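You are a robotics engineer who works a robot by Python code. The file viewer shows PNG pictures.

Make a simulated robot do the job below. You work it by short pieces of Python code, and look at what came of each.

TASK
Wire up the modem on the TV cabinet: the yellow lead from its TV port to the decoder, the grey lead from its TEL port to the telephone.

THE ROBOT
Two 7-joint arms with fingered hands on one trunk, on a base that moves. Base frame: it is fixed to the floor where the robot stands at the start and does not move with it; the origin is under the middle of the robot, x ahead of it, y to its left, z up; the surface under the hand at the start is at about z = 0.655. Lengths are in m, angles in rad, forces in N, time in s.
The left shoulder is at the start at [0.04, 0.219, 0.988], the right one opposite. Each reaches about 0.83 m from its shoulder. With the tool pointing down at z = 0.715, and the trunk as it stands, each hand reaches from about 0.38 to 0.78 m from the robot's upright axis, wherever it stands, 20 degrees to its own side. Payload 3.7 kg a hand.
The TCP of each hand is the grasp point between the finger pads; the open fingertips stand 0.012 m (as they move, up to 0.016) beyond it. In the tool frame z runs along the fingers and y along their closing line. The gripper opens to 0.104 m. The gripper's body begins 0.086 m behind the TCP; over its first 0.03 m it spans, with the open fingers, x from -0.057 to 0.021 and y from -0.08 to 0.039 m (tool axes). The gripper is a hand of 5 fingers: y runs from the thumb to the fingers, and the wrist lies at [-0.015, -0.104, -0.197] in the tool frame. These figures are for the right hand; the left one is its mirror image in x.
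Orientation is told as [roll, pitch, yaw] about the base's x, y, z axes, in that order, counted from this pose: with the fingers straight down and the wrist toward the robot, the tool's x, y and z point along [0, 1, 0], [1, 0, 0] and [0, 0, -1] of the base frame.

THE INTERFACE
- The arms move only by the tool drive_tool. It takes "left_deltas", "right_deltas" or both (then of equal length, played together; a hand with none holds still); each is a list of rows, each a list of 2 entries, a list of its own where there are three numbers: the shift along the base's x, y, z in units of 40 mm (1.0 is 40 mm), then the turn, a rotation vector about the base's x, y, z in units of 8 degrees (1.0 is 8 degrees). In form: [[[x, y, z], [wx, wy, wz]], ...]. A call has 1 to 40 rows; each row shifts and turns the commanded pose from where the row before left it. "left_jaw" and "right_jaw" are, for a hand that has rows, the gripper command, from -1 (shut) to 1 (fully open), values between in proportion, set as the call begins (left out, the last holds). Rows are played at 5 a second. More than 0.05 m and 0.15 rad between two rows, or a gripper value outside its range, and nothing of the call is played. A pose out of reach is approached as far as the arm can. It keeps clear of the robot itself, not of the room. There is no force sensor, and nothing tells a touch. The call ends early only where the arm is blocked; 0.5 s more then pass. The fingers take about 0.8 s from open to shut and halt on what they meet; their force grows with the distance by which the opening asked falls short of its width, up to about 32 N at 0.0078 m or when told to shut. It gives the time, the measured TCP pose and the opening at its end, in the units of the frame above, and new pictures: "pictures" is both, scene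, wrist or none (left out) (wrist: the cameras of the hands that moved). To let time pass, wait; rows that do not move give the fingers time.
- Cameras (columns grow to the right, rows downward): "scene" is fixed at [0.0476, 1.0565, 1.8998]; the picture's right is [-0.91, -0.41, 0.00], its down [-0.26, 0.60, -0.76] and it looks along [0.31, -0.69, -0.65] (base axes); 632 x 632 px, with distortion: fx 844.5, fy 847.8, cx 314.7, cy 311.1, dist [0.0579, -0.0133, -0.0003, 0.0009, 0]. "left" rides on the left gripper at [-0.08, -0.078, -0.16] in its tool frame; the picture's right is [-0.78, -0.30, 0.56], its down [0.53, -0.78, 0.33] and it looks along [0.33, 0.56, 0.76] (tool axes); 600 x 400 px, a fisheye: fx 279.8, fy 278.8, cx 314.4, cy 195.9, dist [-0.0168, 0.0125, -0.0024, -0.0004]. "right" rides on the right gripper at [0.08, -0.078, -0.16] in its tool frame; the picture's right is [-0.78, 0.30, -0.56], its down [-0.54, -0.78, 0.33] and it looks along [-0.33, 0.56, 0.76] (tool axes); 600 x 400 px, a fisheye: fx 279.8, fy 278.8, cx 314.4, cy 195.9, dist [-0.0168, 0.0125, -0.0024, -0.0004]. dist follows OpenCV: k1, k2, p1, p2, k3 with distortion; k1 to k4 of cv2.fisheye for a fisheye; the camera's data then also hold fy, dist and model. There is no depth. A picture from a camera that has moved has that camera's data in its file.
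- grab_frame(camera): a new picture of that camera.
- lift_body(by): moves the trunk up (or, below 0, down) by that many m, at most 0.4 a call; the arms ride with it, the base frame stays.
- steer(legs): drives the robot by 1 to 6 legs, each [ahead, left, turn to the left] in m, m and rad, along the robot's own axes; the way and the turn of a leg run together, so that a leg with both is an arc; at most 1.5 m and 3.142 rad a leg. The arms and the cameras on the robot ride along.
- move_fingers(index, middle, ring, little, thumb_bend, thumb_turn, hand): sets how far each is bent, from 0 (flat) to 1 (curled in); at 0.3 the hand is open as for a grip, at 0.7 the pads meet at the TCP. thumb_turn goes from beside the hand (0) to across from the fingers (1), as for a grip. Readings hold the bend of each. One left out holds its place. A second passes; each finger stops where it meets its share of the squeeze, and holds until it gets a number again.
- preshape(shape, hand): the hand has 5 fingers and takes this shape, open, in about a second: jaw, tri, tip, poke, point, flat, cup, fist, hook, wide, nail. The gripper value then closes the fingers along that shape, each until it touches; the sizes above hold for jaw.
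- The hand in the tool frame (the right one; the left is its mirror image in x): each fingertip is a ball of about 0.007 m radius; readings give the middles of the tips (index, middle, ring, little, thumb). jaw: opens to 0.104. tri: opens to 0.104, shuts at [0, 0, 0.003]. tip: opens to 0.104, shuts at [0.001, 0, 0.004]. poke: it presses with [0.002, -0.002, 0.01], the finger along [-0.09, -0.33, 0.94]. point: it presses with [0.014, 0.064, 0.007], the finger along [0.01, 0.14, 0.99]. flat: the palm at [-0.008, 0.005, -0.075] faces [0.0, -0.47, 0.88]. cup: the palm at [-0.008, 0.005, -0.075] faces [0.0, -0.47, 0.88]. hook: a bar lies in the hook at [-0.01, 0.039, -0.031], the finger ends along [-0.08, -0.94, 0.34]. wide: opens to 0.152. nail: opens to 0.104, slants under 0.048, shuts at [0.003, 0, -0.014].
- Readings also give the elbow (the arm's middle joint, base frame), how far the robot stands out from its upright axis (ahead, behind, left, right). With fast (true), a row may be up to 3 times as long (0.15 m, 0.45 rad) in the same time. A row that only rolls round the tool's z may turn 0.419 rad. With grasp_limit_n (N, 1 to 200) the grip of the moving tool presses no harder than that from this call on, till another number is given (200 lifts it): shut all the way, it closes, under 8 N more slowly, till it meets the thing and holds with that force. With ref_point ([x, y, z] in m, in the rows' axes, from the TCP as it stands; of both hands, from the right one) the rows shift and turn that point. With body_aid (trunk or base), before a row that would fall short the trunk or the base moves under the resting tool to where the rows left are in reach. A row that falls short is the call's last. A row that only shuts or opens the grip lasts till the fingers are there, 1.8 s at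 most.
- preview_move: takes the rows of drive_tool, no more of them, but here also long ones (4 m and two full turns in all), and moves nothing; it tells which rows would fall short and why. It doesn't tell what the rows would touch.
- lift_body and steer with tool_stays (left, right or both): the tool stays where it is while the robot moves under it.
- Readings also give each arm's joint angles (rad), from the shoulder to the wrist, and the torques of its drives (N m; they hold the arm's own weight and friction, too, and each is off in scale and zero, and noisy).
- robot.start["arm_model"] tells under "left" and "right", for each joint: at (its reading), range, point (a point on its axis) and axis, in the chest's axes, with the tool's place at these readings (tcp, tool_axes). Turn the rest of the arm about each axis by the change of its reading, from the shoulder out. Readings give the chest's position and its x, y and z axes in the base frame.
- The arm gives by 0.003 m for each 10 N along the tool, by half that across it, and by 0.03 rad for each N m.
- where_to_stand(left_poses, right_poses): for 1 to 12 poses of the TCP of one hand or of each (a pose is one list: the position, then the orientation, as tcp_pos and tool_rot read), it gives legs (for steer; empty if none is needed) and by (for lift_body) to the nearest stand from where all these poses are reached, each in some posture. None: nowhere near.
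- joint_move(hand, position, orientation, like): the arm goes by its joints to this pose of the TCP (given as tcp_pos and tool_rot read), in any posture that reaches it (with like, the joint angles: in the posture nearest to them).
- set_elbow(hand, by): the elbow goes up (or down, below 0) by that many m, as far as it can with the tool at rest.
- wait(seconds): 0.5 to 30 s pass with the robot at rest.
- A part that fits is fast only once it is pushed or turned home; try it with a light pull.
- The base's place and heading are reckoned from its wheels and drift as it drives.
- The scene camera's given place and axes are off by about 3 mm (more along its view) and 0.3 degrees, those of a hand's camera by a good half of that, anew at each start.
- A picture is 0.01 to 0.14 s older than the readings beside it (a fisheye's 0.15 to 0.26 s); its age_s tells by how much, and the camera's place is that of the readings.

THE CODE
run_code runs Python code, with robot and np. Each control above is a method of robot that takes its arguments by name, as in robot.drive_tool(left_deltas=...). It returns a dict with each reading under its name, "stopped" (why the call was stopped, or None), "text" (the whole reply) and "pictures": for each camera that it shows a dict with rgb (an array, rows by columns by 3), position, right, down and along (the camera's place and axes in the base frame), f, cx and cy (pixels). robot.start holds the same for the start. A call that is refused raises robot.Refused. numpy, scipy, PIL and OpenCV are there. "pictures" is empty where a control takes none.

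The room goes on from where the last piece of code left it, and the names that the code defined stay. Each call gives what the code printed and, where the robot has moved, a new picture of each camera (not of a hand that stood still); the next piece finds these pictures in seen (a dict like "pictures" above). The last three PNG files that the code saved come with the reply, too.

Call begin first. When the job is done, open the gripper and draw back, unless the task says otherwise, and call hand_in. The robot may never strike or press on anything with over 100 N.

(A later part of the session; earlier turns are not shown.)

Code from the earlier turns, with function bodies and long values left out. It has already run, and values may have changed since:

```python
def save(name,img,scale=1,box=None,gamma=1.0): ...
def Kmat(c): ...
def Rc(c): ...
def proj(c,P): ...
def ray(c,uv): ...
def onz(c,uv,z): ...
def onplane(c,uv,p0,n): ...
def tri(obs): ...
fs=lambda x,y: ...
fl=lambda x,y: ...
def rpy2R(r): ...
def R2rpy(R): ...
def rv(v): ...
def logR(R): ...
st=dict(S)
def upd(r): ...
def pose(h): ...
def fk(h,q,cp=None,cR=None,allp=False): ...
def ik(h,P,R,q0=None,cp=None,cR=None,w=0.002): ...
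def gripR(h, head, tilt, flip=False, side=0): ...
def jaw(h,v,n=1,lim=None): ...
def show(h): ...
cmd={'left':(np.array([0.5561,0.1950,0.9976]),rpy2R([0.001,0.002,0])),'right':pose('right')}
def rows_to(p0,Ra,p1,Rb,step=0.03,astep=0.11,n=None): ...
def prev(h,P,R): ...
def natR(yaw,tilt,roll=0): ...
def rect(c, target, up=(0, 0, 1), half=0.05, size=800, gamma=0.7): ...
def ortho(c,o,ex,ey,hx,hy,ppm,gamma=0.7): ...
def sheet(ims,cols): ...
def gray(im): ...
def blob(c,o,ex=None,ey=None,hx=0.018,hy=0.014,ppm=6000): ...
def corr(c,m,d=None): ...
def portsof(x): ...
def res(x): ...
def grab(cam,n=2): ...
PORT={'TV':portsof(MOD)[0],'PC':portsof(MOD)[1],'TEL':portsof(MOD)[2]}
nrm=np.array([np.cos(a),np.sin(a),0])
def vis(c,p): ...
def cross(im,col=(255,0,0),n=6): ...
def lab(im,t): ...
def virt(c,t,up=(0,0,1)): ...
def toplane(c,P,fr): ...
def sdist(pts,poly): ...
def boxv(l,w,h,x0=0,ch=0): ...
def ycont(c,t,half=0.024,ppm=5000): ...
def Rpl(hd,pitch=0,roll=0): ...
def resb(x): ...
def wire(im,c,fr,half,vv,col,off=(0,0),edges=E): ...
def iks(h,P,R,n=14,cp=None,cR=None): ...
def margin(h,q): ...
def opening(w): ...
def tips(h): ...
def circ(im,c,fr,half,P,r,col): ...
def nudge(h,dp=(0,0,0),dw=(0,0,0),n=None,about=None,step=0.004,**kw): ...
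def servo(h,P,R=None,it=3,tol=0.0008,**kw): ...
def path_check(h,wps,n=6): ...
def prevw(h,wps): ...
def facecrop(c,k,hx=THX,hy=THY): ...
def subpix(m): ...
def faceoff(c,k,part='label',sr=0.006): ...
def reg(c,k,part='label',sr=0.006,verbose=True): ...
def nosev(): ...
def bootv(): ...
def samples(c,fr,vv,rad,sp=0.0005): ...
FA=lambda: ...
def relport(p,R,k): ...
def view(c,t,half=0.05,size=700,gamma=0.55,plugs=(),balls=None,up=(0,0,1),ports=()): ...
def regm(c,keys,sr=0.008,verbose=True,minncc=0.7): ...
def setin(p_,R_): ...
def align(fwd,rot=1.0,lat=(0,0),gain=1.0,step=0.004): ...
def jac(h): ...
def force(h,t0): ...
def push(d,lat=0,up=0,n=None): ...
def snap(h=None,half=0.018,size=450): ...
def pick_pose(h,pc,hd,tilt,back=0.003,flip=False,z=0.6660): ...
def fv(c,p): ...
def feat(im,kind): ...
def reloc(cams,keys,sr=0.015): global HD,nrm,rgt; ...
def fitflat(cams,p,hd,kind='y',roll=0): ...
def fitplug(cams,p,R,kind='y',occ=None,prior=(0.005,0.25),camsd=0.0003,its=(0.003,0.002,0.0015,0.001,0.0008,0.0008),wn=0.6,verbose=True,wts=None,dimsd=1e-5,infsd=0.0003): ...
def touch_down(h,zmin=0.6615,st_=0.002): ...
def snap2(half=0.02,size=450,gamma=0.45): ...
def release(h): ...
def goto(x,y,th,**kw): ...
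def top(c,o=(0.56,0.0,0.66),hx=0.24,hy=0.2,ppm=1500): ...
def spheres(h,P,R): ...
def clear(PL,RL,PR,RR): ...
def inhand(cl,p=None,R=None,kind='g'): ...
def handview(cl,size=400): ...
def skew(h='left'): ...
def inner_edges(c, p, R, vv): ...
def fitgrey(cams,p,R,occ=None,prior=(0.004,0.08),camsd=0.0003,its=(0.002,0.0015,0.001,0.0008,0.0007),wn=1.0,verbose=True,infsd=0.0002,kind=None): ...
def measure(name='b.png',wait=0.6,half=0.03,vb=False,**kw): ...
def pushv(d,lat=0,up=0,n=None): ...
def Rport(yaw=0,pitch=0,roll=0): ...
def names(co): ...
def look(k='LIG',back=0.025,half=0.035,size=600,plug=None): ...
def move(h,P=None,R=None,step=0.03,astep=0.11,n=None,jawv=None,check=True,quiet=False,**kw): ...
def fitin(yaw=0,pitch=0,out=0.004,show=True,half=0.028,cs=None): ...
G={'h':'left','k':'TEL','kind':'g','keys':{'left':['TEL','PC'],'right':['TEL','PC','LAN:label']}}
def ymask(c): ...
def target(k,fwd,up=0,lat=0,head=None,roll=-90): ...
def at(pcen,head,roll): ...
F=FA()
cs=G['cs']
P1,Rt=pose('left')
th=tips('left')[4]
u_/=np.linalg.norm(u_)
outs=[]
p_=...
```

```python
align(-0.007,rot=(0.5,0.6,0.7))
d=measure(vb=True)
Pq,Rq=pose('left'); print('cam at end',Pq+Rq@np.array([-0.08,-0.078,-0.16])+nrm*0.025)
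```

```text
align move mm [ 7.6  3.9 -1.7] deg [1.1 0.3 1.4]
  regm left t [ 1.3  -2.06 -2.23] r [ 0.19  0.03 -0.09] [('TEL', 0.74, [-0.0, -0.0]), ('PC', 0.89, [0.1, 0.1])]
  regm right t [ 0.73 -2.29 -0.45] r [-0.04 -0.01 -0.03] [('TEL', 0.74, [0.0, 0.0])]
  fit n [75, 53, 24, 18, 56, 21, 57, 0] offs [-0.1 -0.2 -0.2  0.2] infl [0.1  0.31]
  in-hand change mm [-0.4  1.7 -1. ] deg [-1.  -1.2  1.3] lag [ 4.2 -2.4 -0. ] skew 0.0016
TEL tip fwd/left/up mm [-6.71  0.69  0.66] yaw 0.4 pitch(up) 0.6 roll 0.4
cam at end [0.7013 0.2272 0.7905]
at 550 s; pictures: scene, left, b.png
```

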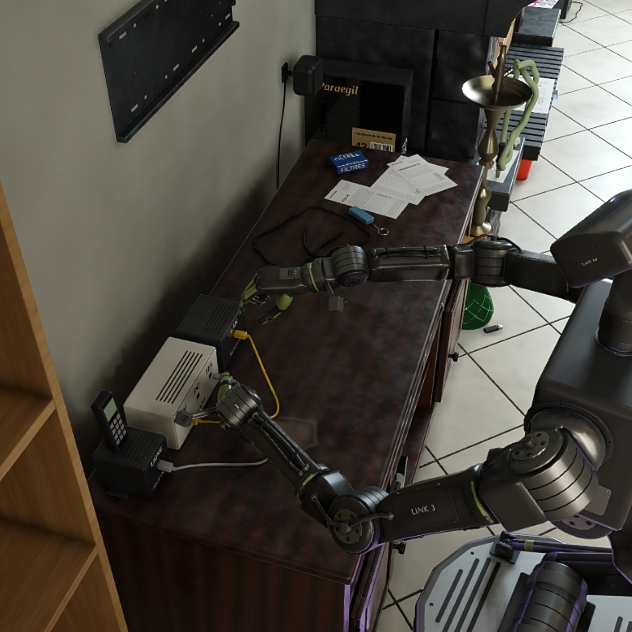

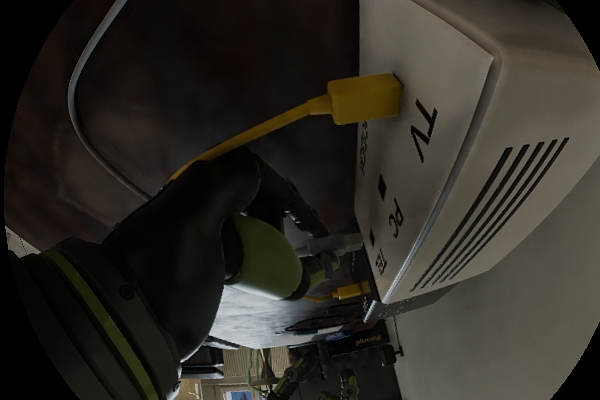

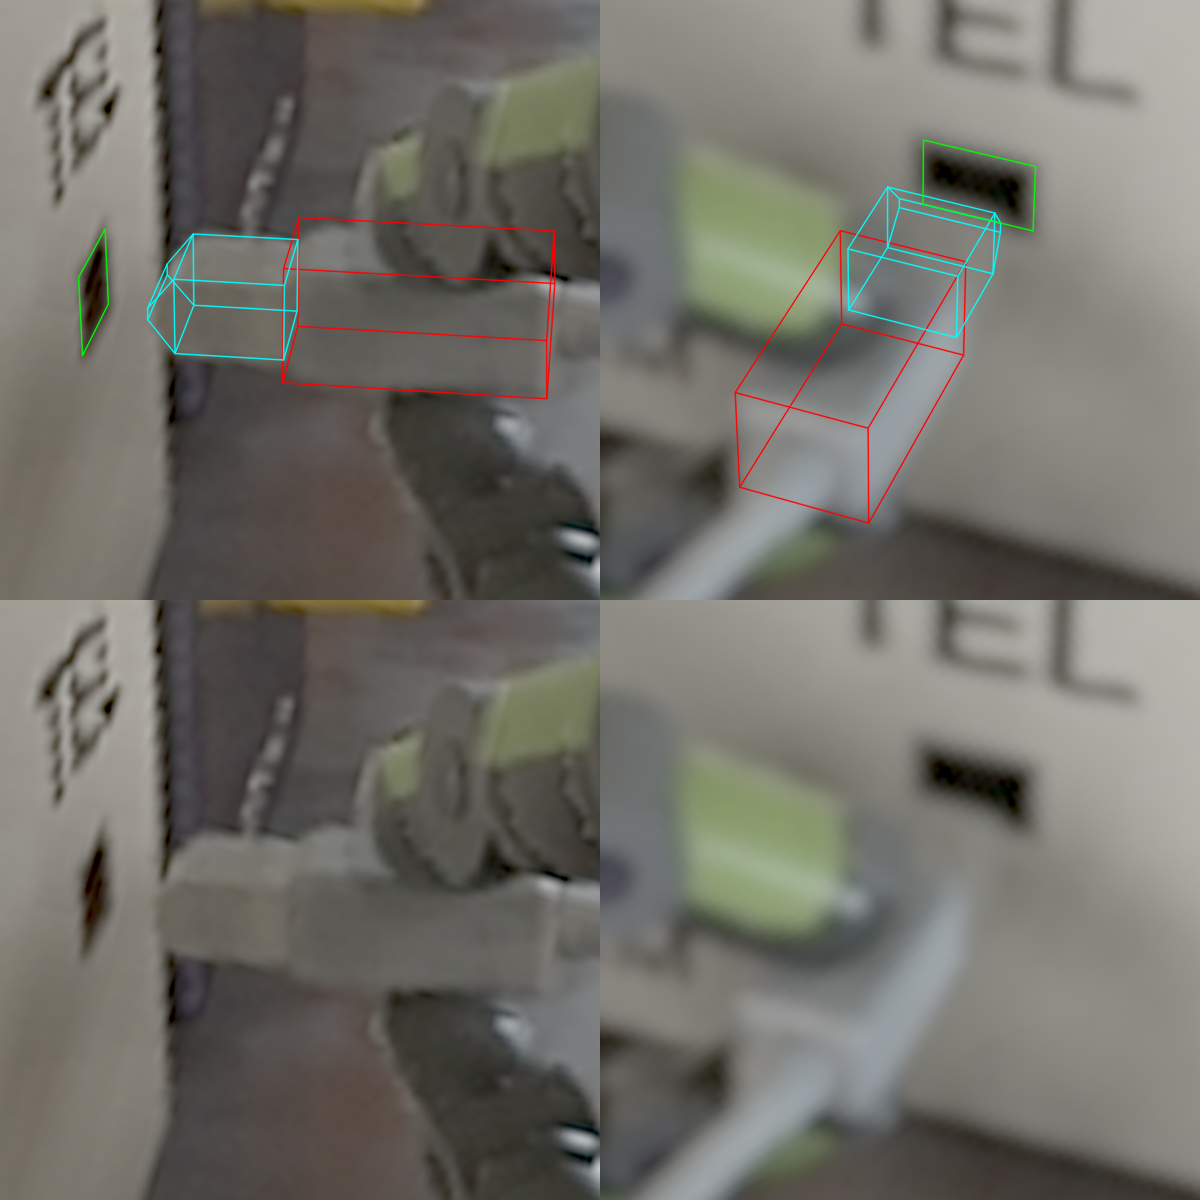

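```python
G['keys']={'left':['TEL:label','PC'],'right':['TEL:label','PC:label']}
align(-0.002,rot=(0.0,0.4,0.0),gain=0.8)
d=measure(vb=True,half=0.025)
tq0=np.array(st['left_joint torques'])
```

```text
align move mm [ 4.7 -0.6 -0.5] deg [-0.   0.3  0. ]
  regm left t [ 1.99 -2.61 -2.36] r [ 0.24  0.04 -0.16] [('TEL:label', 0.79, [-0.0, -0.0]), ('PC', 0.85, [0.2, 0.2])]
  regm right t [ 0.65 -2.31 -0.46] r [ 0.03  0.   -0.08] [('TEL:label', 0.86, [-0.0, 0.0]), ('PC:label', 0.89, [0.1, -0.1])]
  fit n [74, 53, 21, 18, 59, 29, 58, 3] offs [-0.1 -0.1 -0.1  0.1] infl [0.09 0.35]
  in-hand change mm [-1.5 -0.9  0.8] deg [ 0.5  0.5 -0. ] lag [ 3.  -2.3 -1.5] skew 0.0016
TEL tip fwd/left/up mm [-1.44  0.13 -0.26] yaw -0.1 pitch(up) 0.9 roll -0.1
at 552 s; pictures: scene, left, b.png
```

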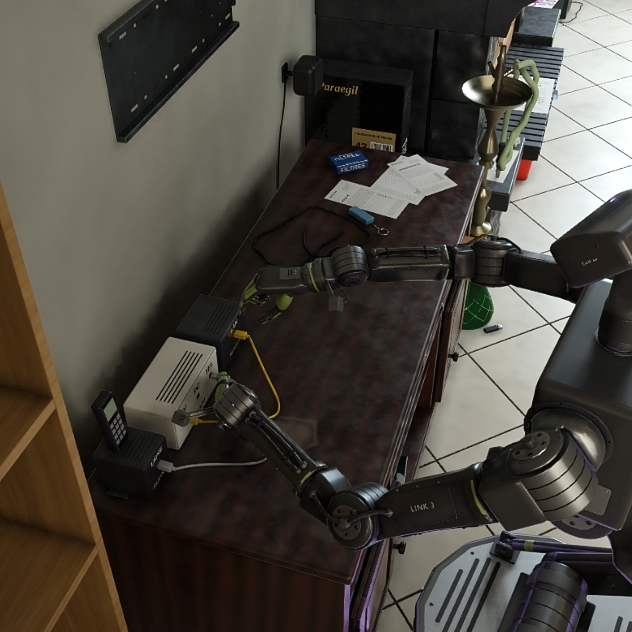

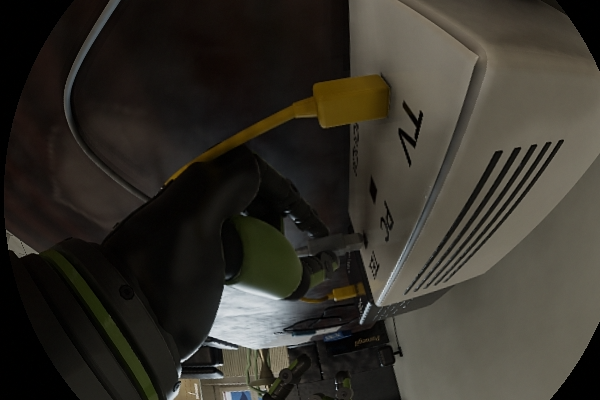

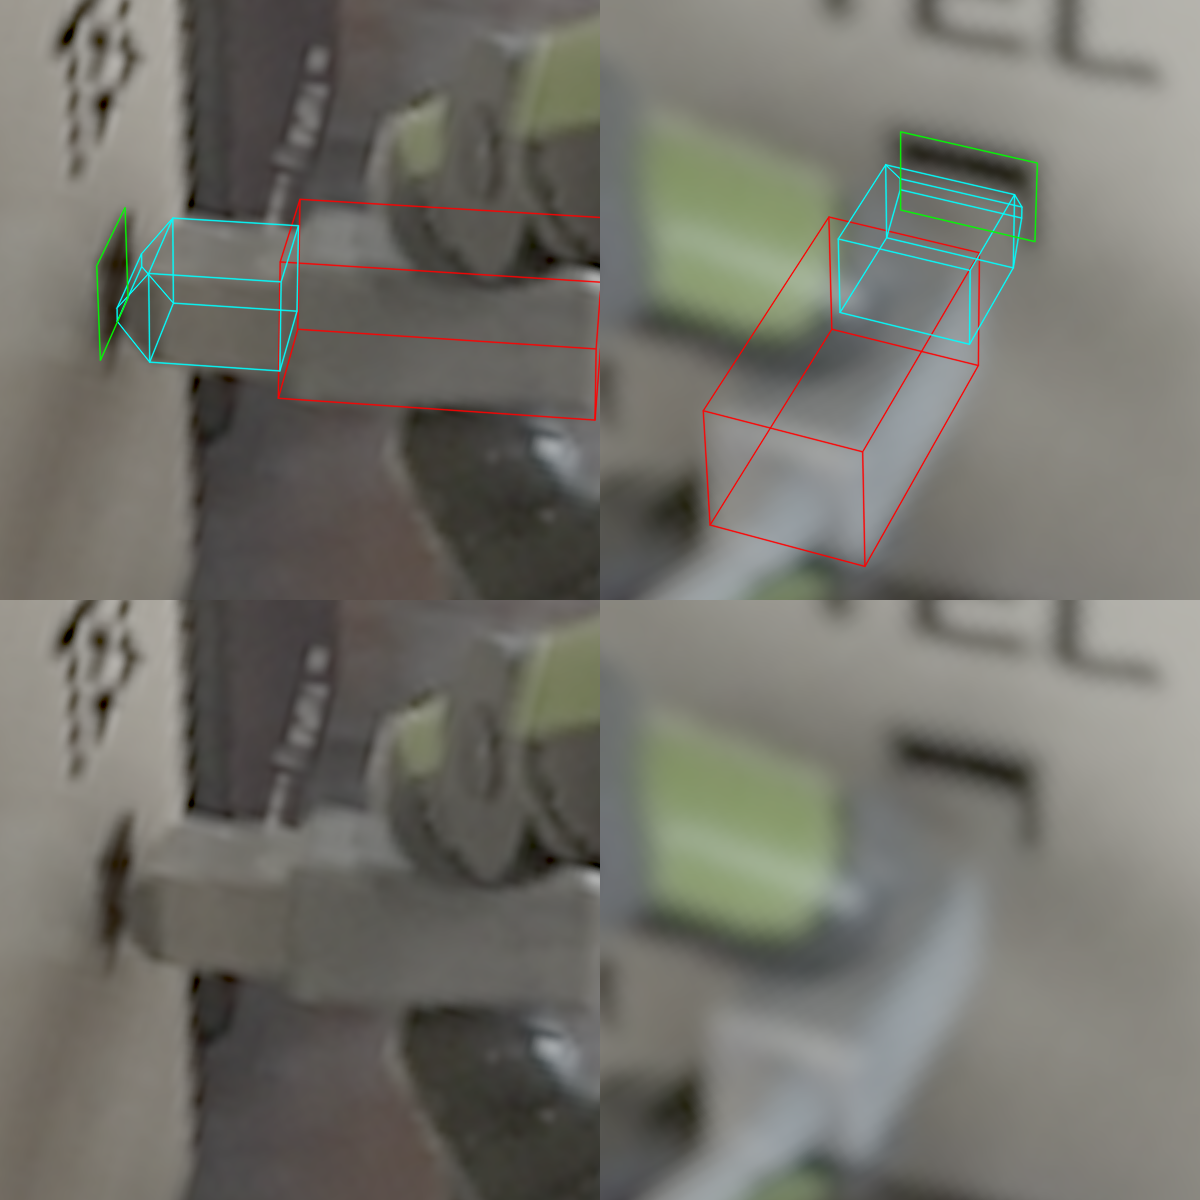

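```python
ims=[]
pushv(0.003,up=0.0003); ims.append(snap2(0.025))
pushv(0.003); ims.append(snap2(0.025))
pushv(0.002); ims.append(snap2(0.025))
save('b.png',np.hstack(ims))
```

```text
push 0.003 pos [-32.1   8.3   2.1] lag [ 3.  -3.3 -0.7] F [ 0.6 -2.2 -0.6] w 0.0077 stopped None
  push 0.003 pos [-29.6   9.2   2.1] lag [ 2.5 -2.4 -0.7] F [ 1.  -0.9  0.7] w 0.0077 stopped None
  push 0.002 pos [-28.1   8.3   1.3] lag [ 2.  -3.2 -1.5] F [ 4.9 -2.6  0.7] w 0.0075 stopped None
at 555 s; pictures: scene, left, b.png
```

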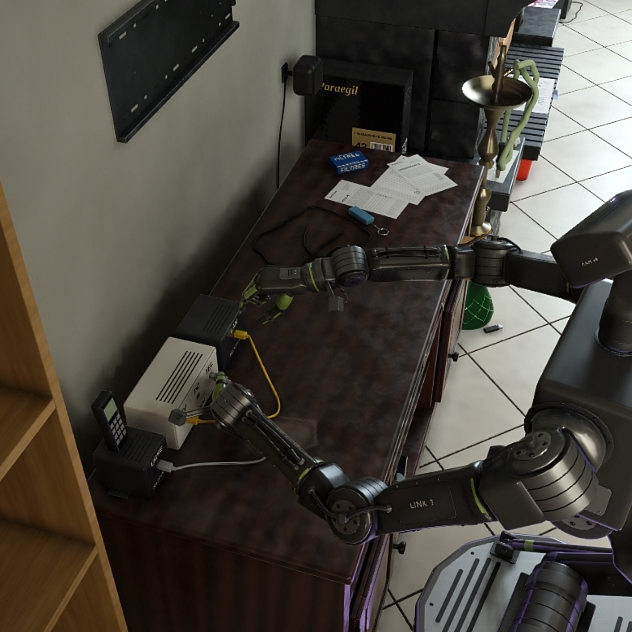

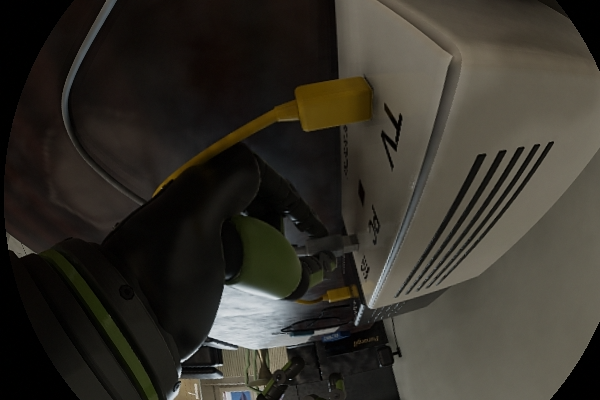

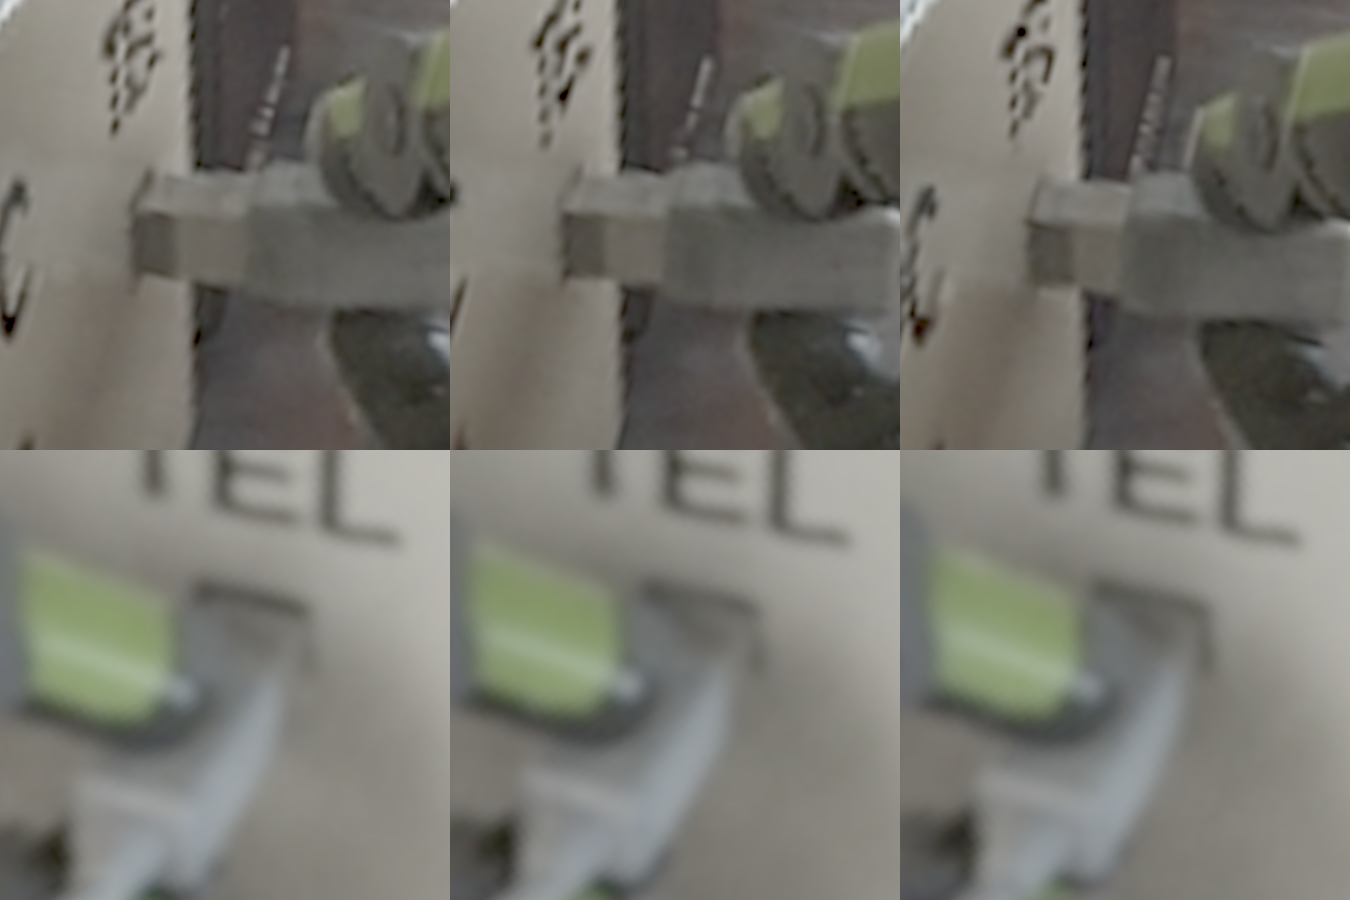

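```python
def fitin(yaw=0,pitch=0,out=0.004,show=True,half=0.028,cs=None,wn=0):
    h=G['h']; k=G['k']
    if cs is None:
        cs=[]
        for i,n in enumerate(['left','right']):
            c=grab(n,4); c['position']=c['position']+G['cs'][i]['shift']
            try: c=regm(c,[k+':label','PC:label'],sr=0.004,verbose=False,minncc=0.6)
            except Exception as e: print(e)
            cs.append(c)
    G['cs2']=cs
    p,Rt=pose(h); th=tips(h)[4]+G['cs'][0]['shift']; Rs=Rport(yaw,pitch)
    pp=PORT[k]+nrm*0.002-Rs[:,0]*(0.0129+out+0.002)
    p_,R_=fitgrey(cs,pp,Rs,occ=[(th+Rt[:,2]*0.003,0.009),(th-Rt[:,2]*0.007-Rt[:,1]*0.004,0.01),(th-Rt[:,2]*0.02-Rt[:,1]*0.008,0.011)],wn=wn,prior=(0.002,0.15),its=(0.0012,0.001,0.0008,0.0007),camsd=0.0008,verbose=False)
    relport(p_,R_,k)
    if show: save('b.png',np.vstack([np.hstack([view(c,PORT[k]-nrm*0.016,half,600,0.55,plugs=pl,ports=po) for c in cs]) for pl,po in (([(p_,R_)],[PORT[k]]),([],[]))]))
    return p_,R_
upd(robot.wait(seconds=0.5))
_=fitin(0,0,0.010); _=fitin(-3,2,0.010,cs=G['cs2'],show=False); _=fitin(3,-2,0.010,cs=G['cs2'],show=False)
```

```text
TEL tip fwd/left/up mm [ 3.6  -0.01 -0.61] yaw 0.3 pitch(up) -0.0 roll -0.2
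TEL tip fwd/left/up mm [ 3.73 -0.1  -0.12] yaw -0.5 pitch(up) 1.5 roll -0.1
TEL tip fwd/left/up mm [ 3.63  0.01 -0.51] yaw 1.1 pitch(up) -0.2 roll -0.4
at 555 s; pictures: scene, b.png
```

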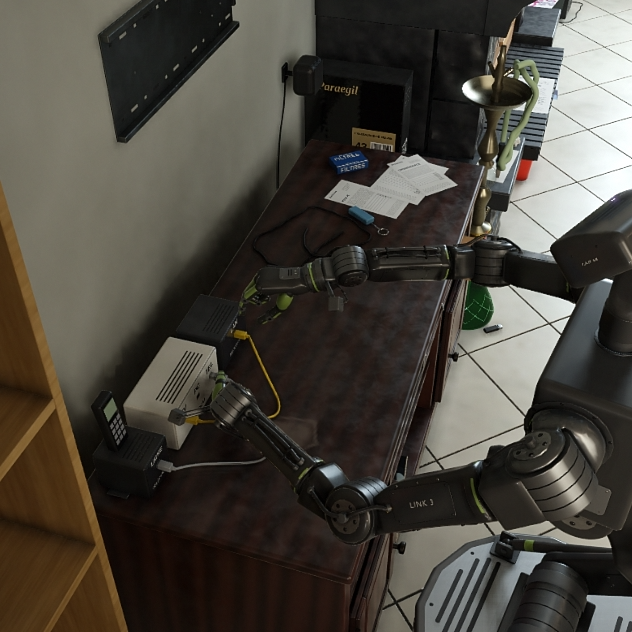

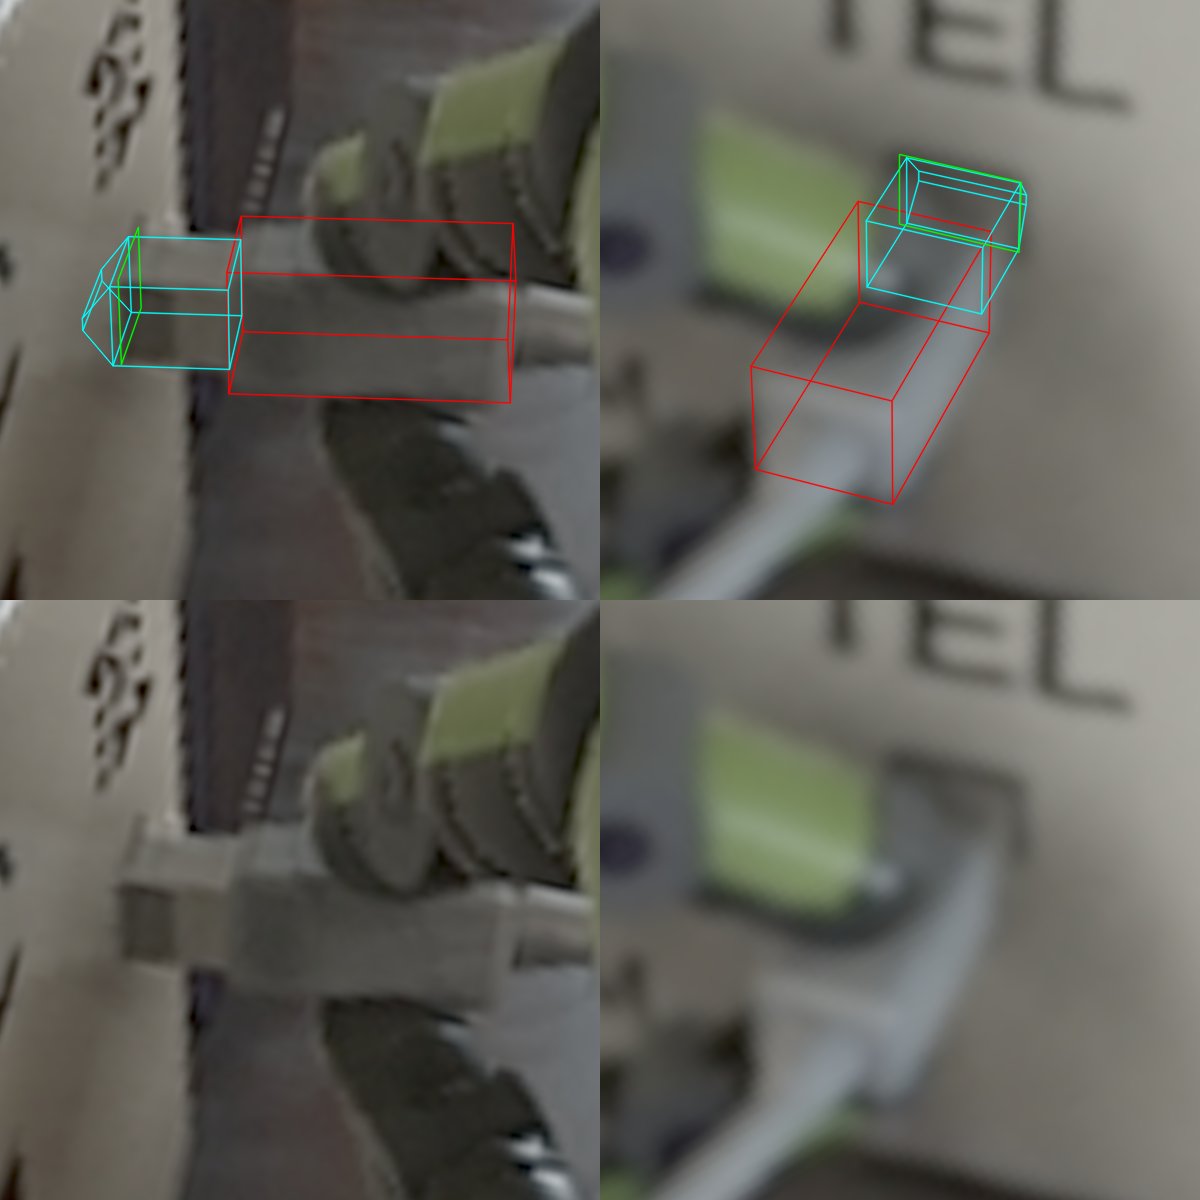

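```python
ims=[]
pushv(0.002,up=0.0003); ims.append(snap2(0.025))
pushv(0.002); ims.append(snap2(0.025))
jaw('left',-1,2,lim=200); print(st['left_width'],skew('left')); upd(robot.wait(seconds=0.5)); ims.append(snap2(0.025))
save('a.png',np.hstack(ims))
_=fitin(0,0,0.007)
```

```text
push 0.002 pos [-26.6   9.3   0.1] lag [ 1.5 -2.3 -3. ] F [ 7.  -3.3  0.1] w 0.0063 stopped None
  push 0.002 pos [-23.2  10.2   0.2] lag [ 2.9 -1.3 -2.9] F [ 5.4 -1.7  1. ] w 0.0063 stopped None
0.0049 0.0043
TEL tip fwd/left/up mm [ 7.39 -0.43  0.2 ] yaw -1.8 pitch(up) 3.8 roll 0.6
at 558 s; pictures: scene, left, a.png, b.png
```

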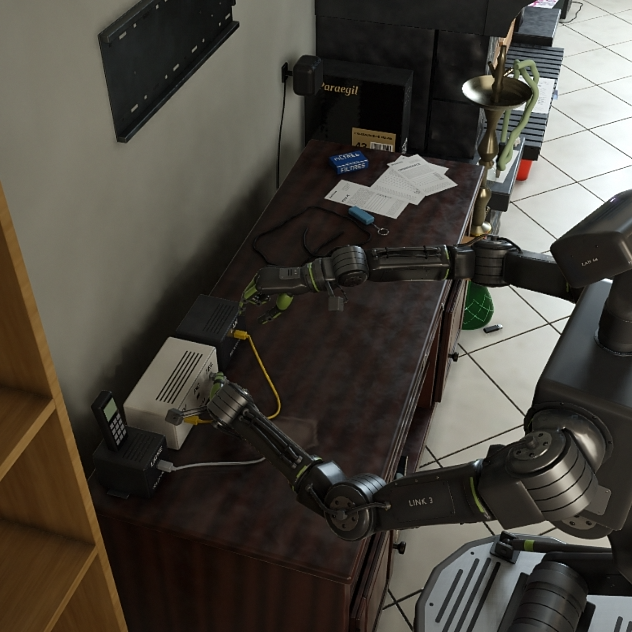

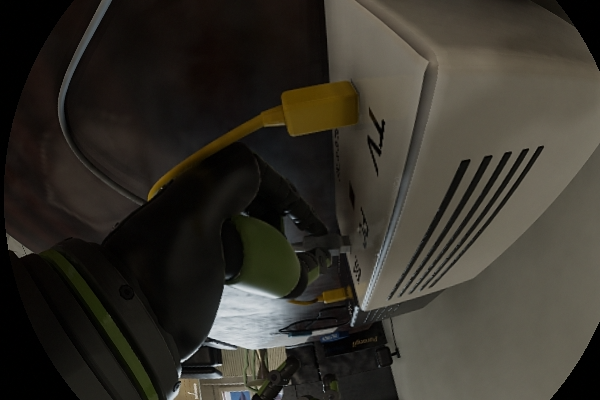

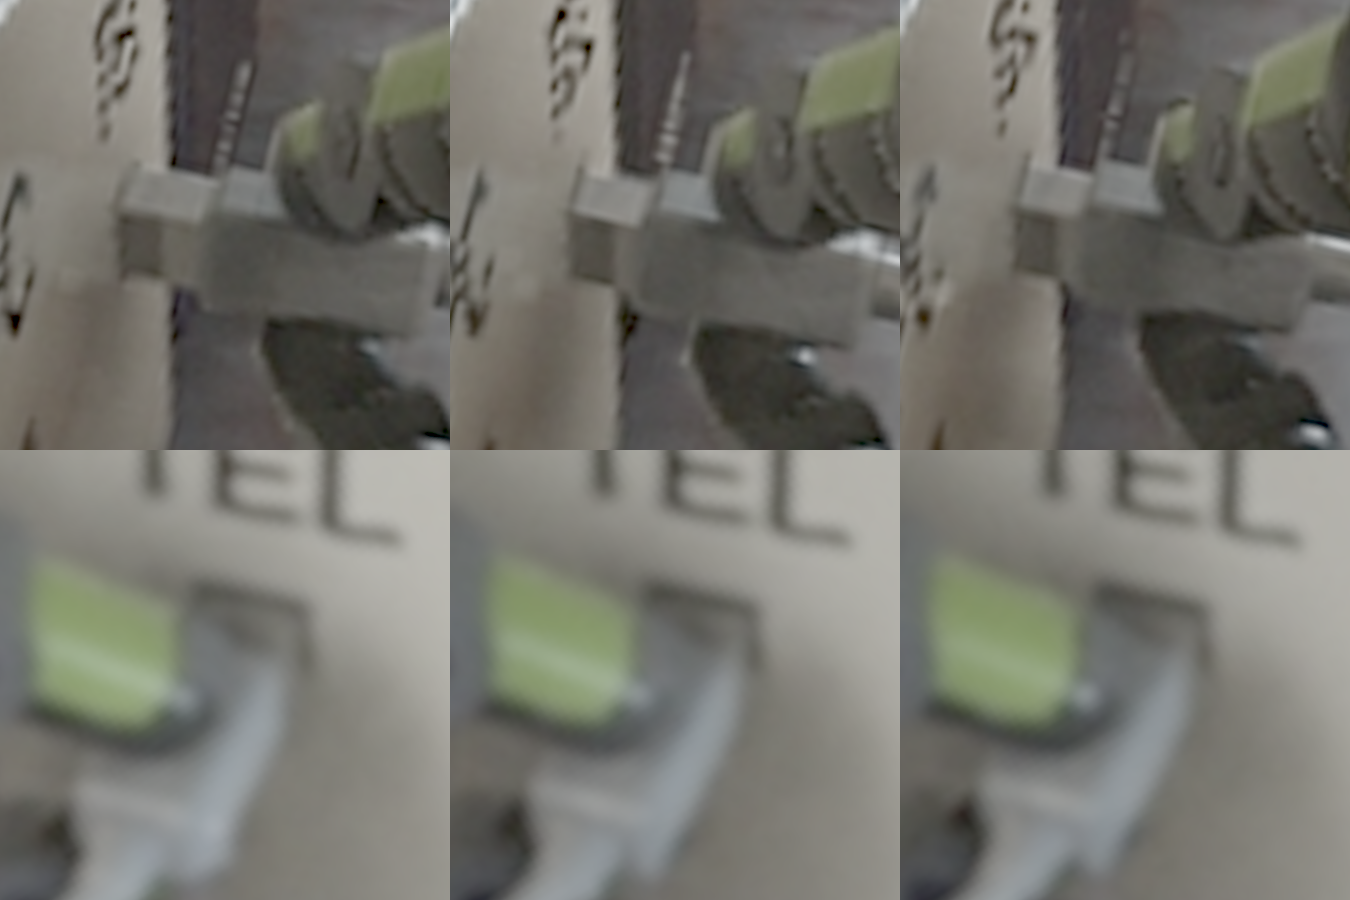

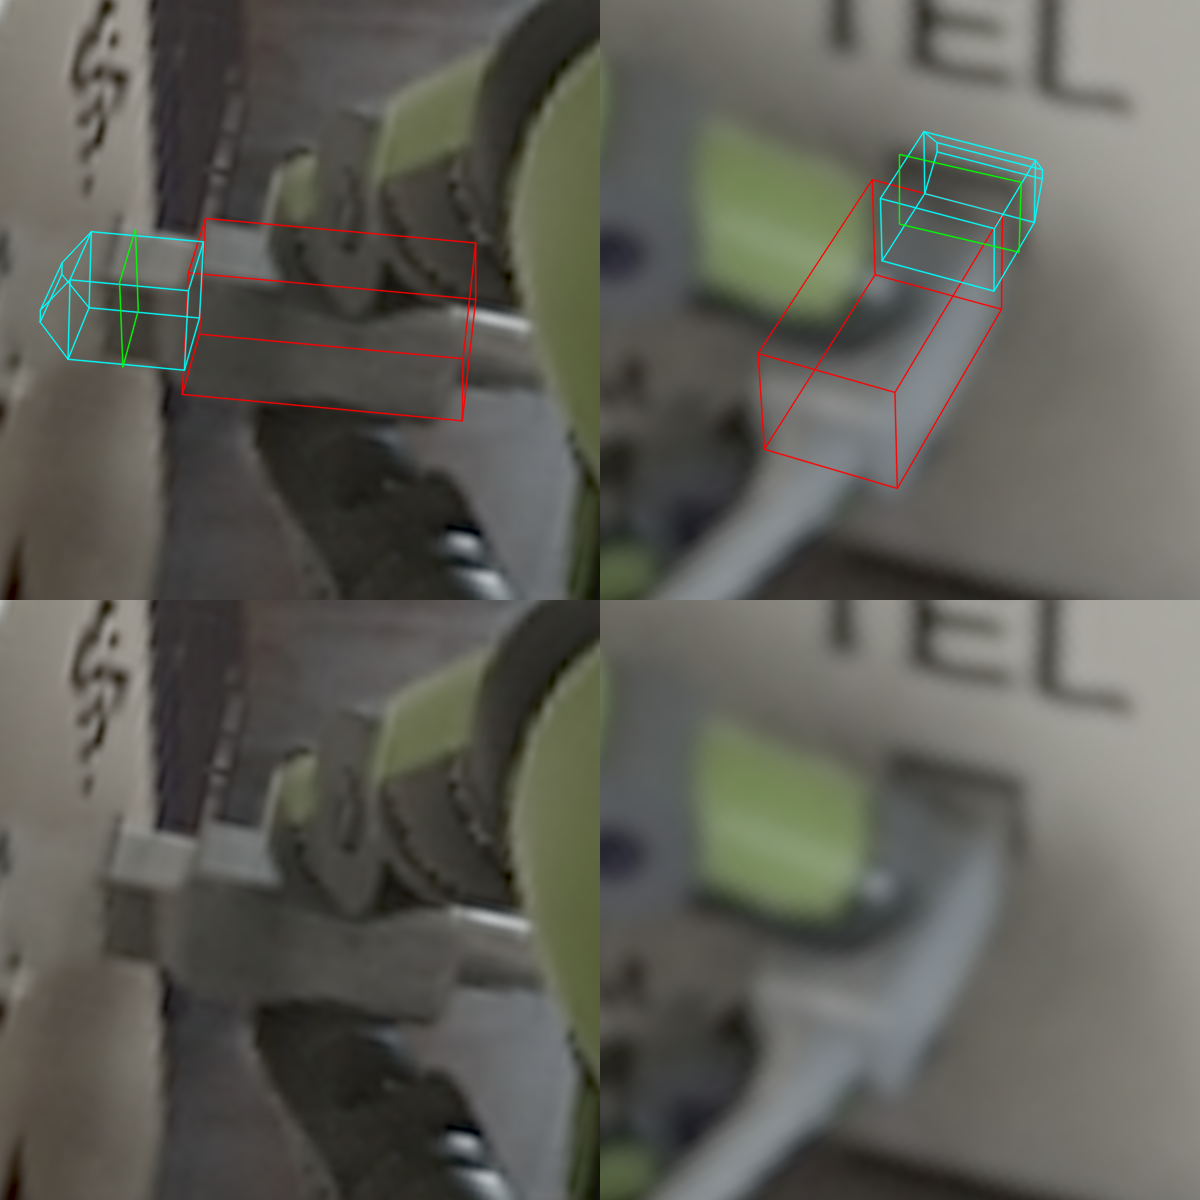

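```python
ims=[]
pushv(0.001,up=0.0016,lat=-0.0005); ims.append(snap2(0.025,400))
pushv(0.002,up=0.0007,lat=-0.0002); ims.append(snap2(0.025,400))
pushv(0.002,up=0.0007,lat=-0.0002); ims.append(snap2(0.025,400))
save('a.png',np.hstack(ims)); print(skew())
_=fitin(0,1,0.004)
```

```text
push 0.001 pos [-22.5  10.1   1.6] lag [ 2.6 -0.9 -3.1] F [ 2.  -1.8  3.2] w 0.0046 stopped None
  push 0.002 pos [-21.5  10.4   1.6] lag [ 1.6 -0.4 -3.8] F [ 5.  -2.8  3.3] w 0.0047 stopped None
  push 0.002 pos [-19.3  10.3   3.5] lag [ 1.8 -0.3 -2.6] F [10.8 -4.8  1.2] w 0.005 stopped None
0.0056
TEL tip fwd/left/up mm [ 8.81  0.31 -1.16] yaw 1.0 pitch(up) 0.2 roll -2.6
at 561 s; pictures: scene, a.png, b.png
```

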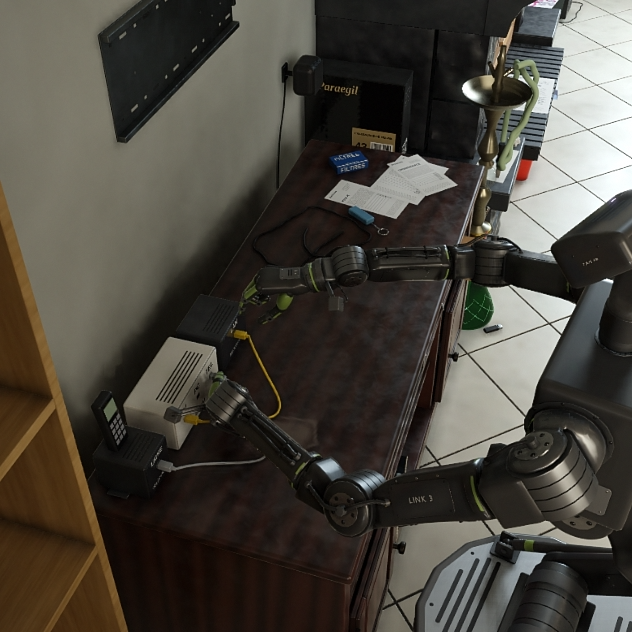

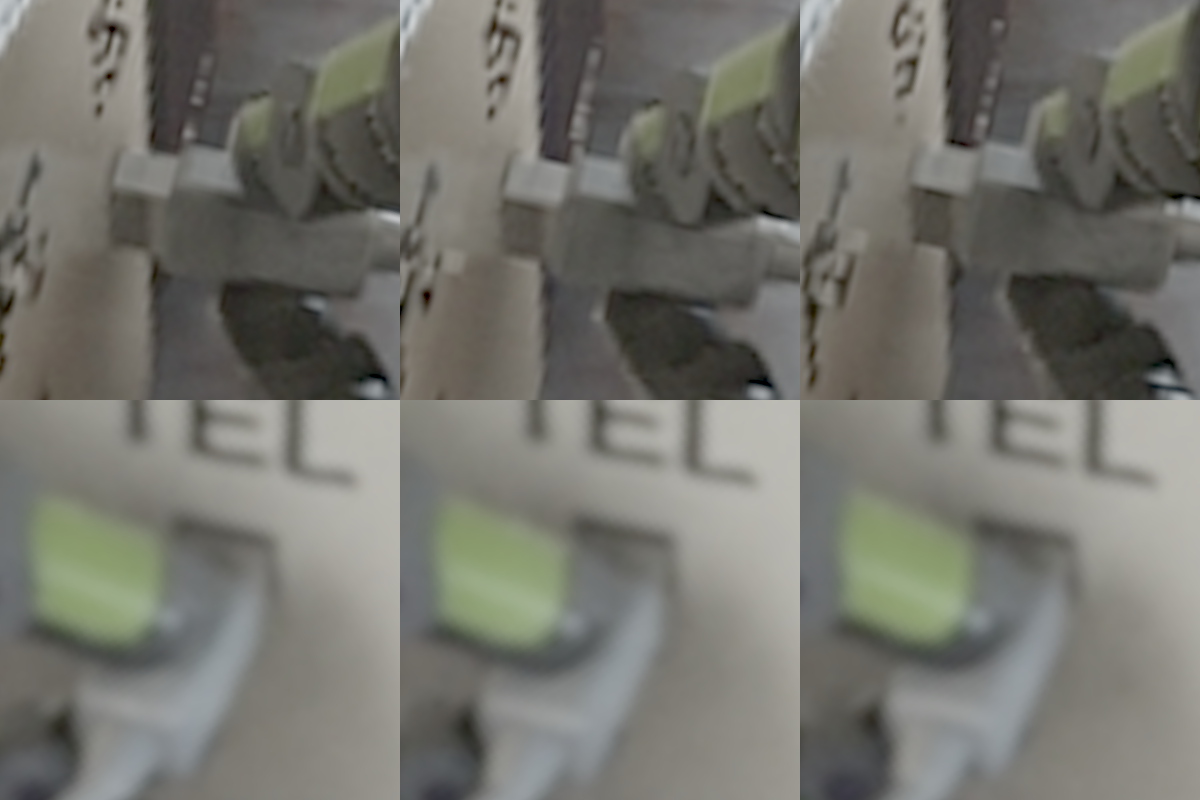

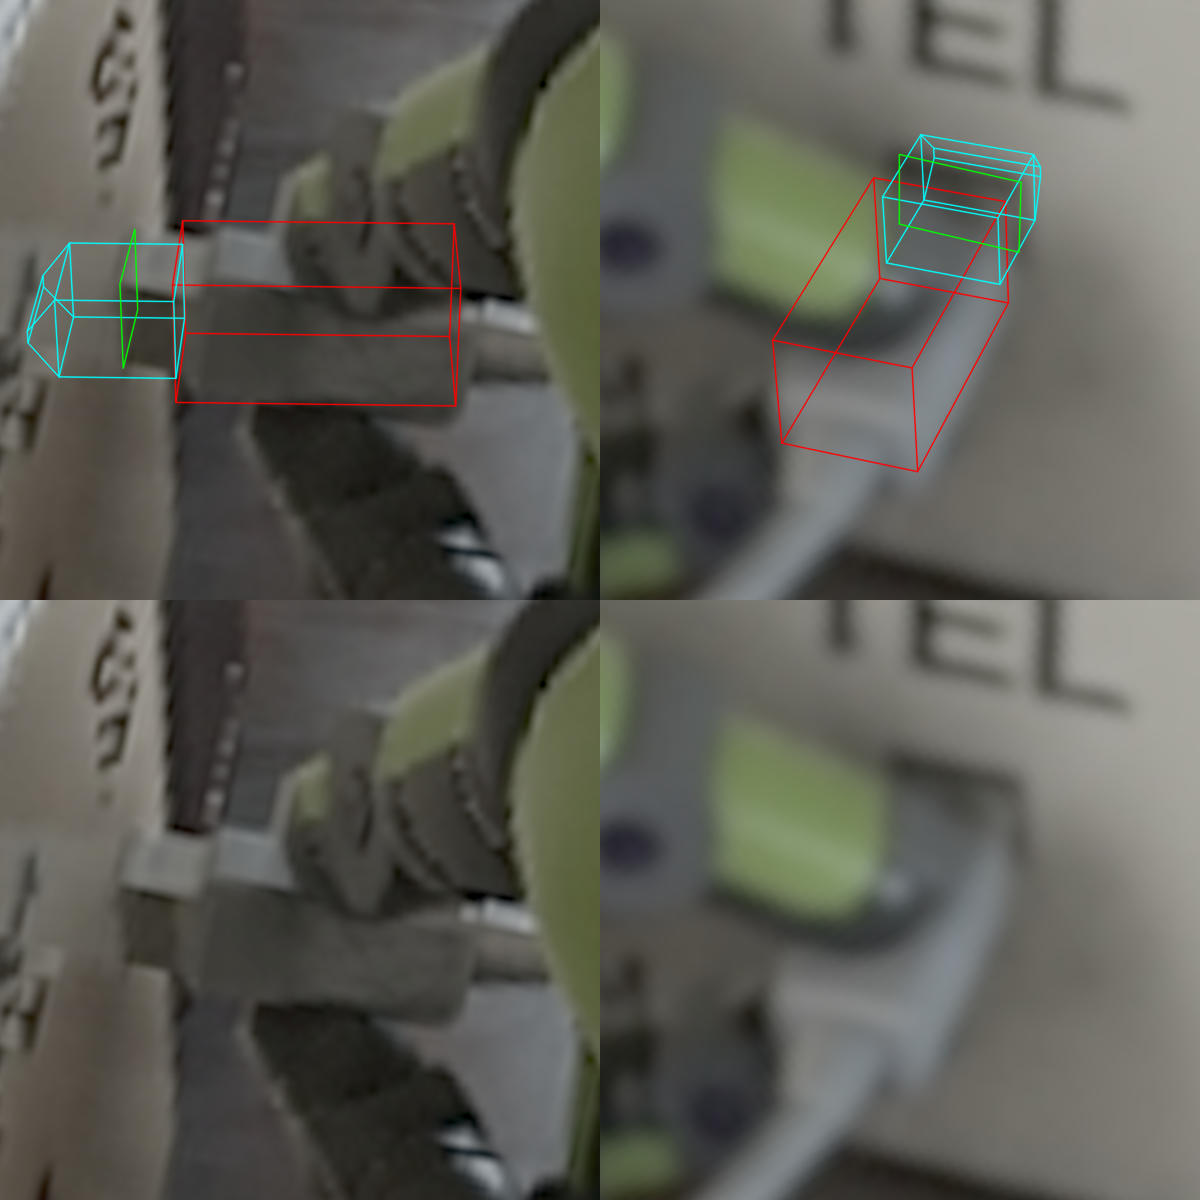

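```python
ims=[]
for i in range(3):
    pushv(0.0008,up=0.0012,n=3); ims.append(snap2(0.025,400)); print(skew())
    if abs(skew())>0.008: break
save('a.png',np.hstack(ims))
```

```text
push 0.0008 pos [-19.    9.9   4.3] lag [ 1.3 -0.8 -3. ] F [ 5.1 -2.   3.3] w 0.0047 stopped None
0.0046
  push 0.0008 pos [-20.4   8.2   6. ] lag [-0.9 -2.4 -2.5] F [ 9.4 -3.1  2.9] w 0.0047 stopped None
0.0039000000000000003
  push 0.0008 pos [-20.3   8.3   6.1] lag [-1.6 -2.3 -3.6] F [13.1 -5.2  1.5] w 0.0048 stopped None
0.0039000000000000003
at 564 s; pictures: scene, a.png
```

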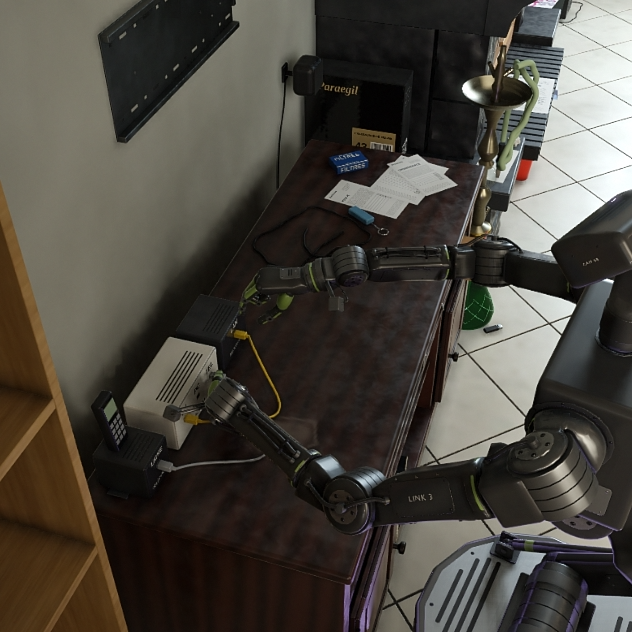

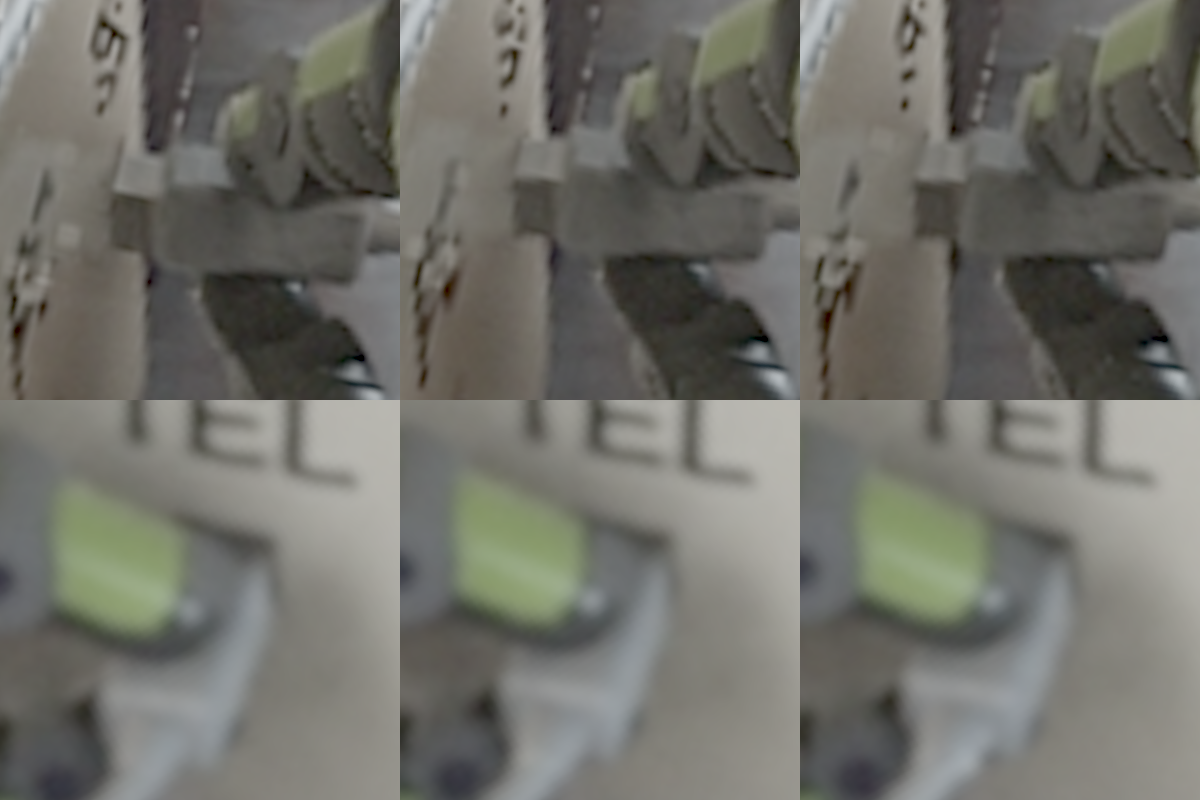

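```python
_=fitin(4,0,0.005); _=fitin(0,0,0.005,cs=G['cs2'],show=False); _=fitin(7,2,0.005,cs=G['cs2'],show=False)
```

```text
TEL tip fwd/left/up mm [8.46 0.07 0.73] yaw 3.4 pitch(up) 3.0 roll -0.2
TEL tip fwd/left/up mm [ 8.48 -0.16  0.64] yaw 2.1 pitch(up) 2.7 roll 0.6
TEL tip fwd/left/up mm [8.45 0.03 0.77] yaw 4.1 pitch(up) 3.7 roll 0.4
at 564 s; pictures: b.png
```

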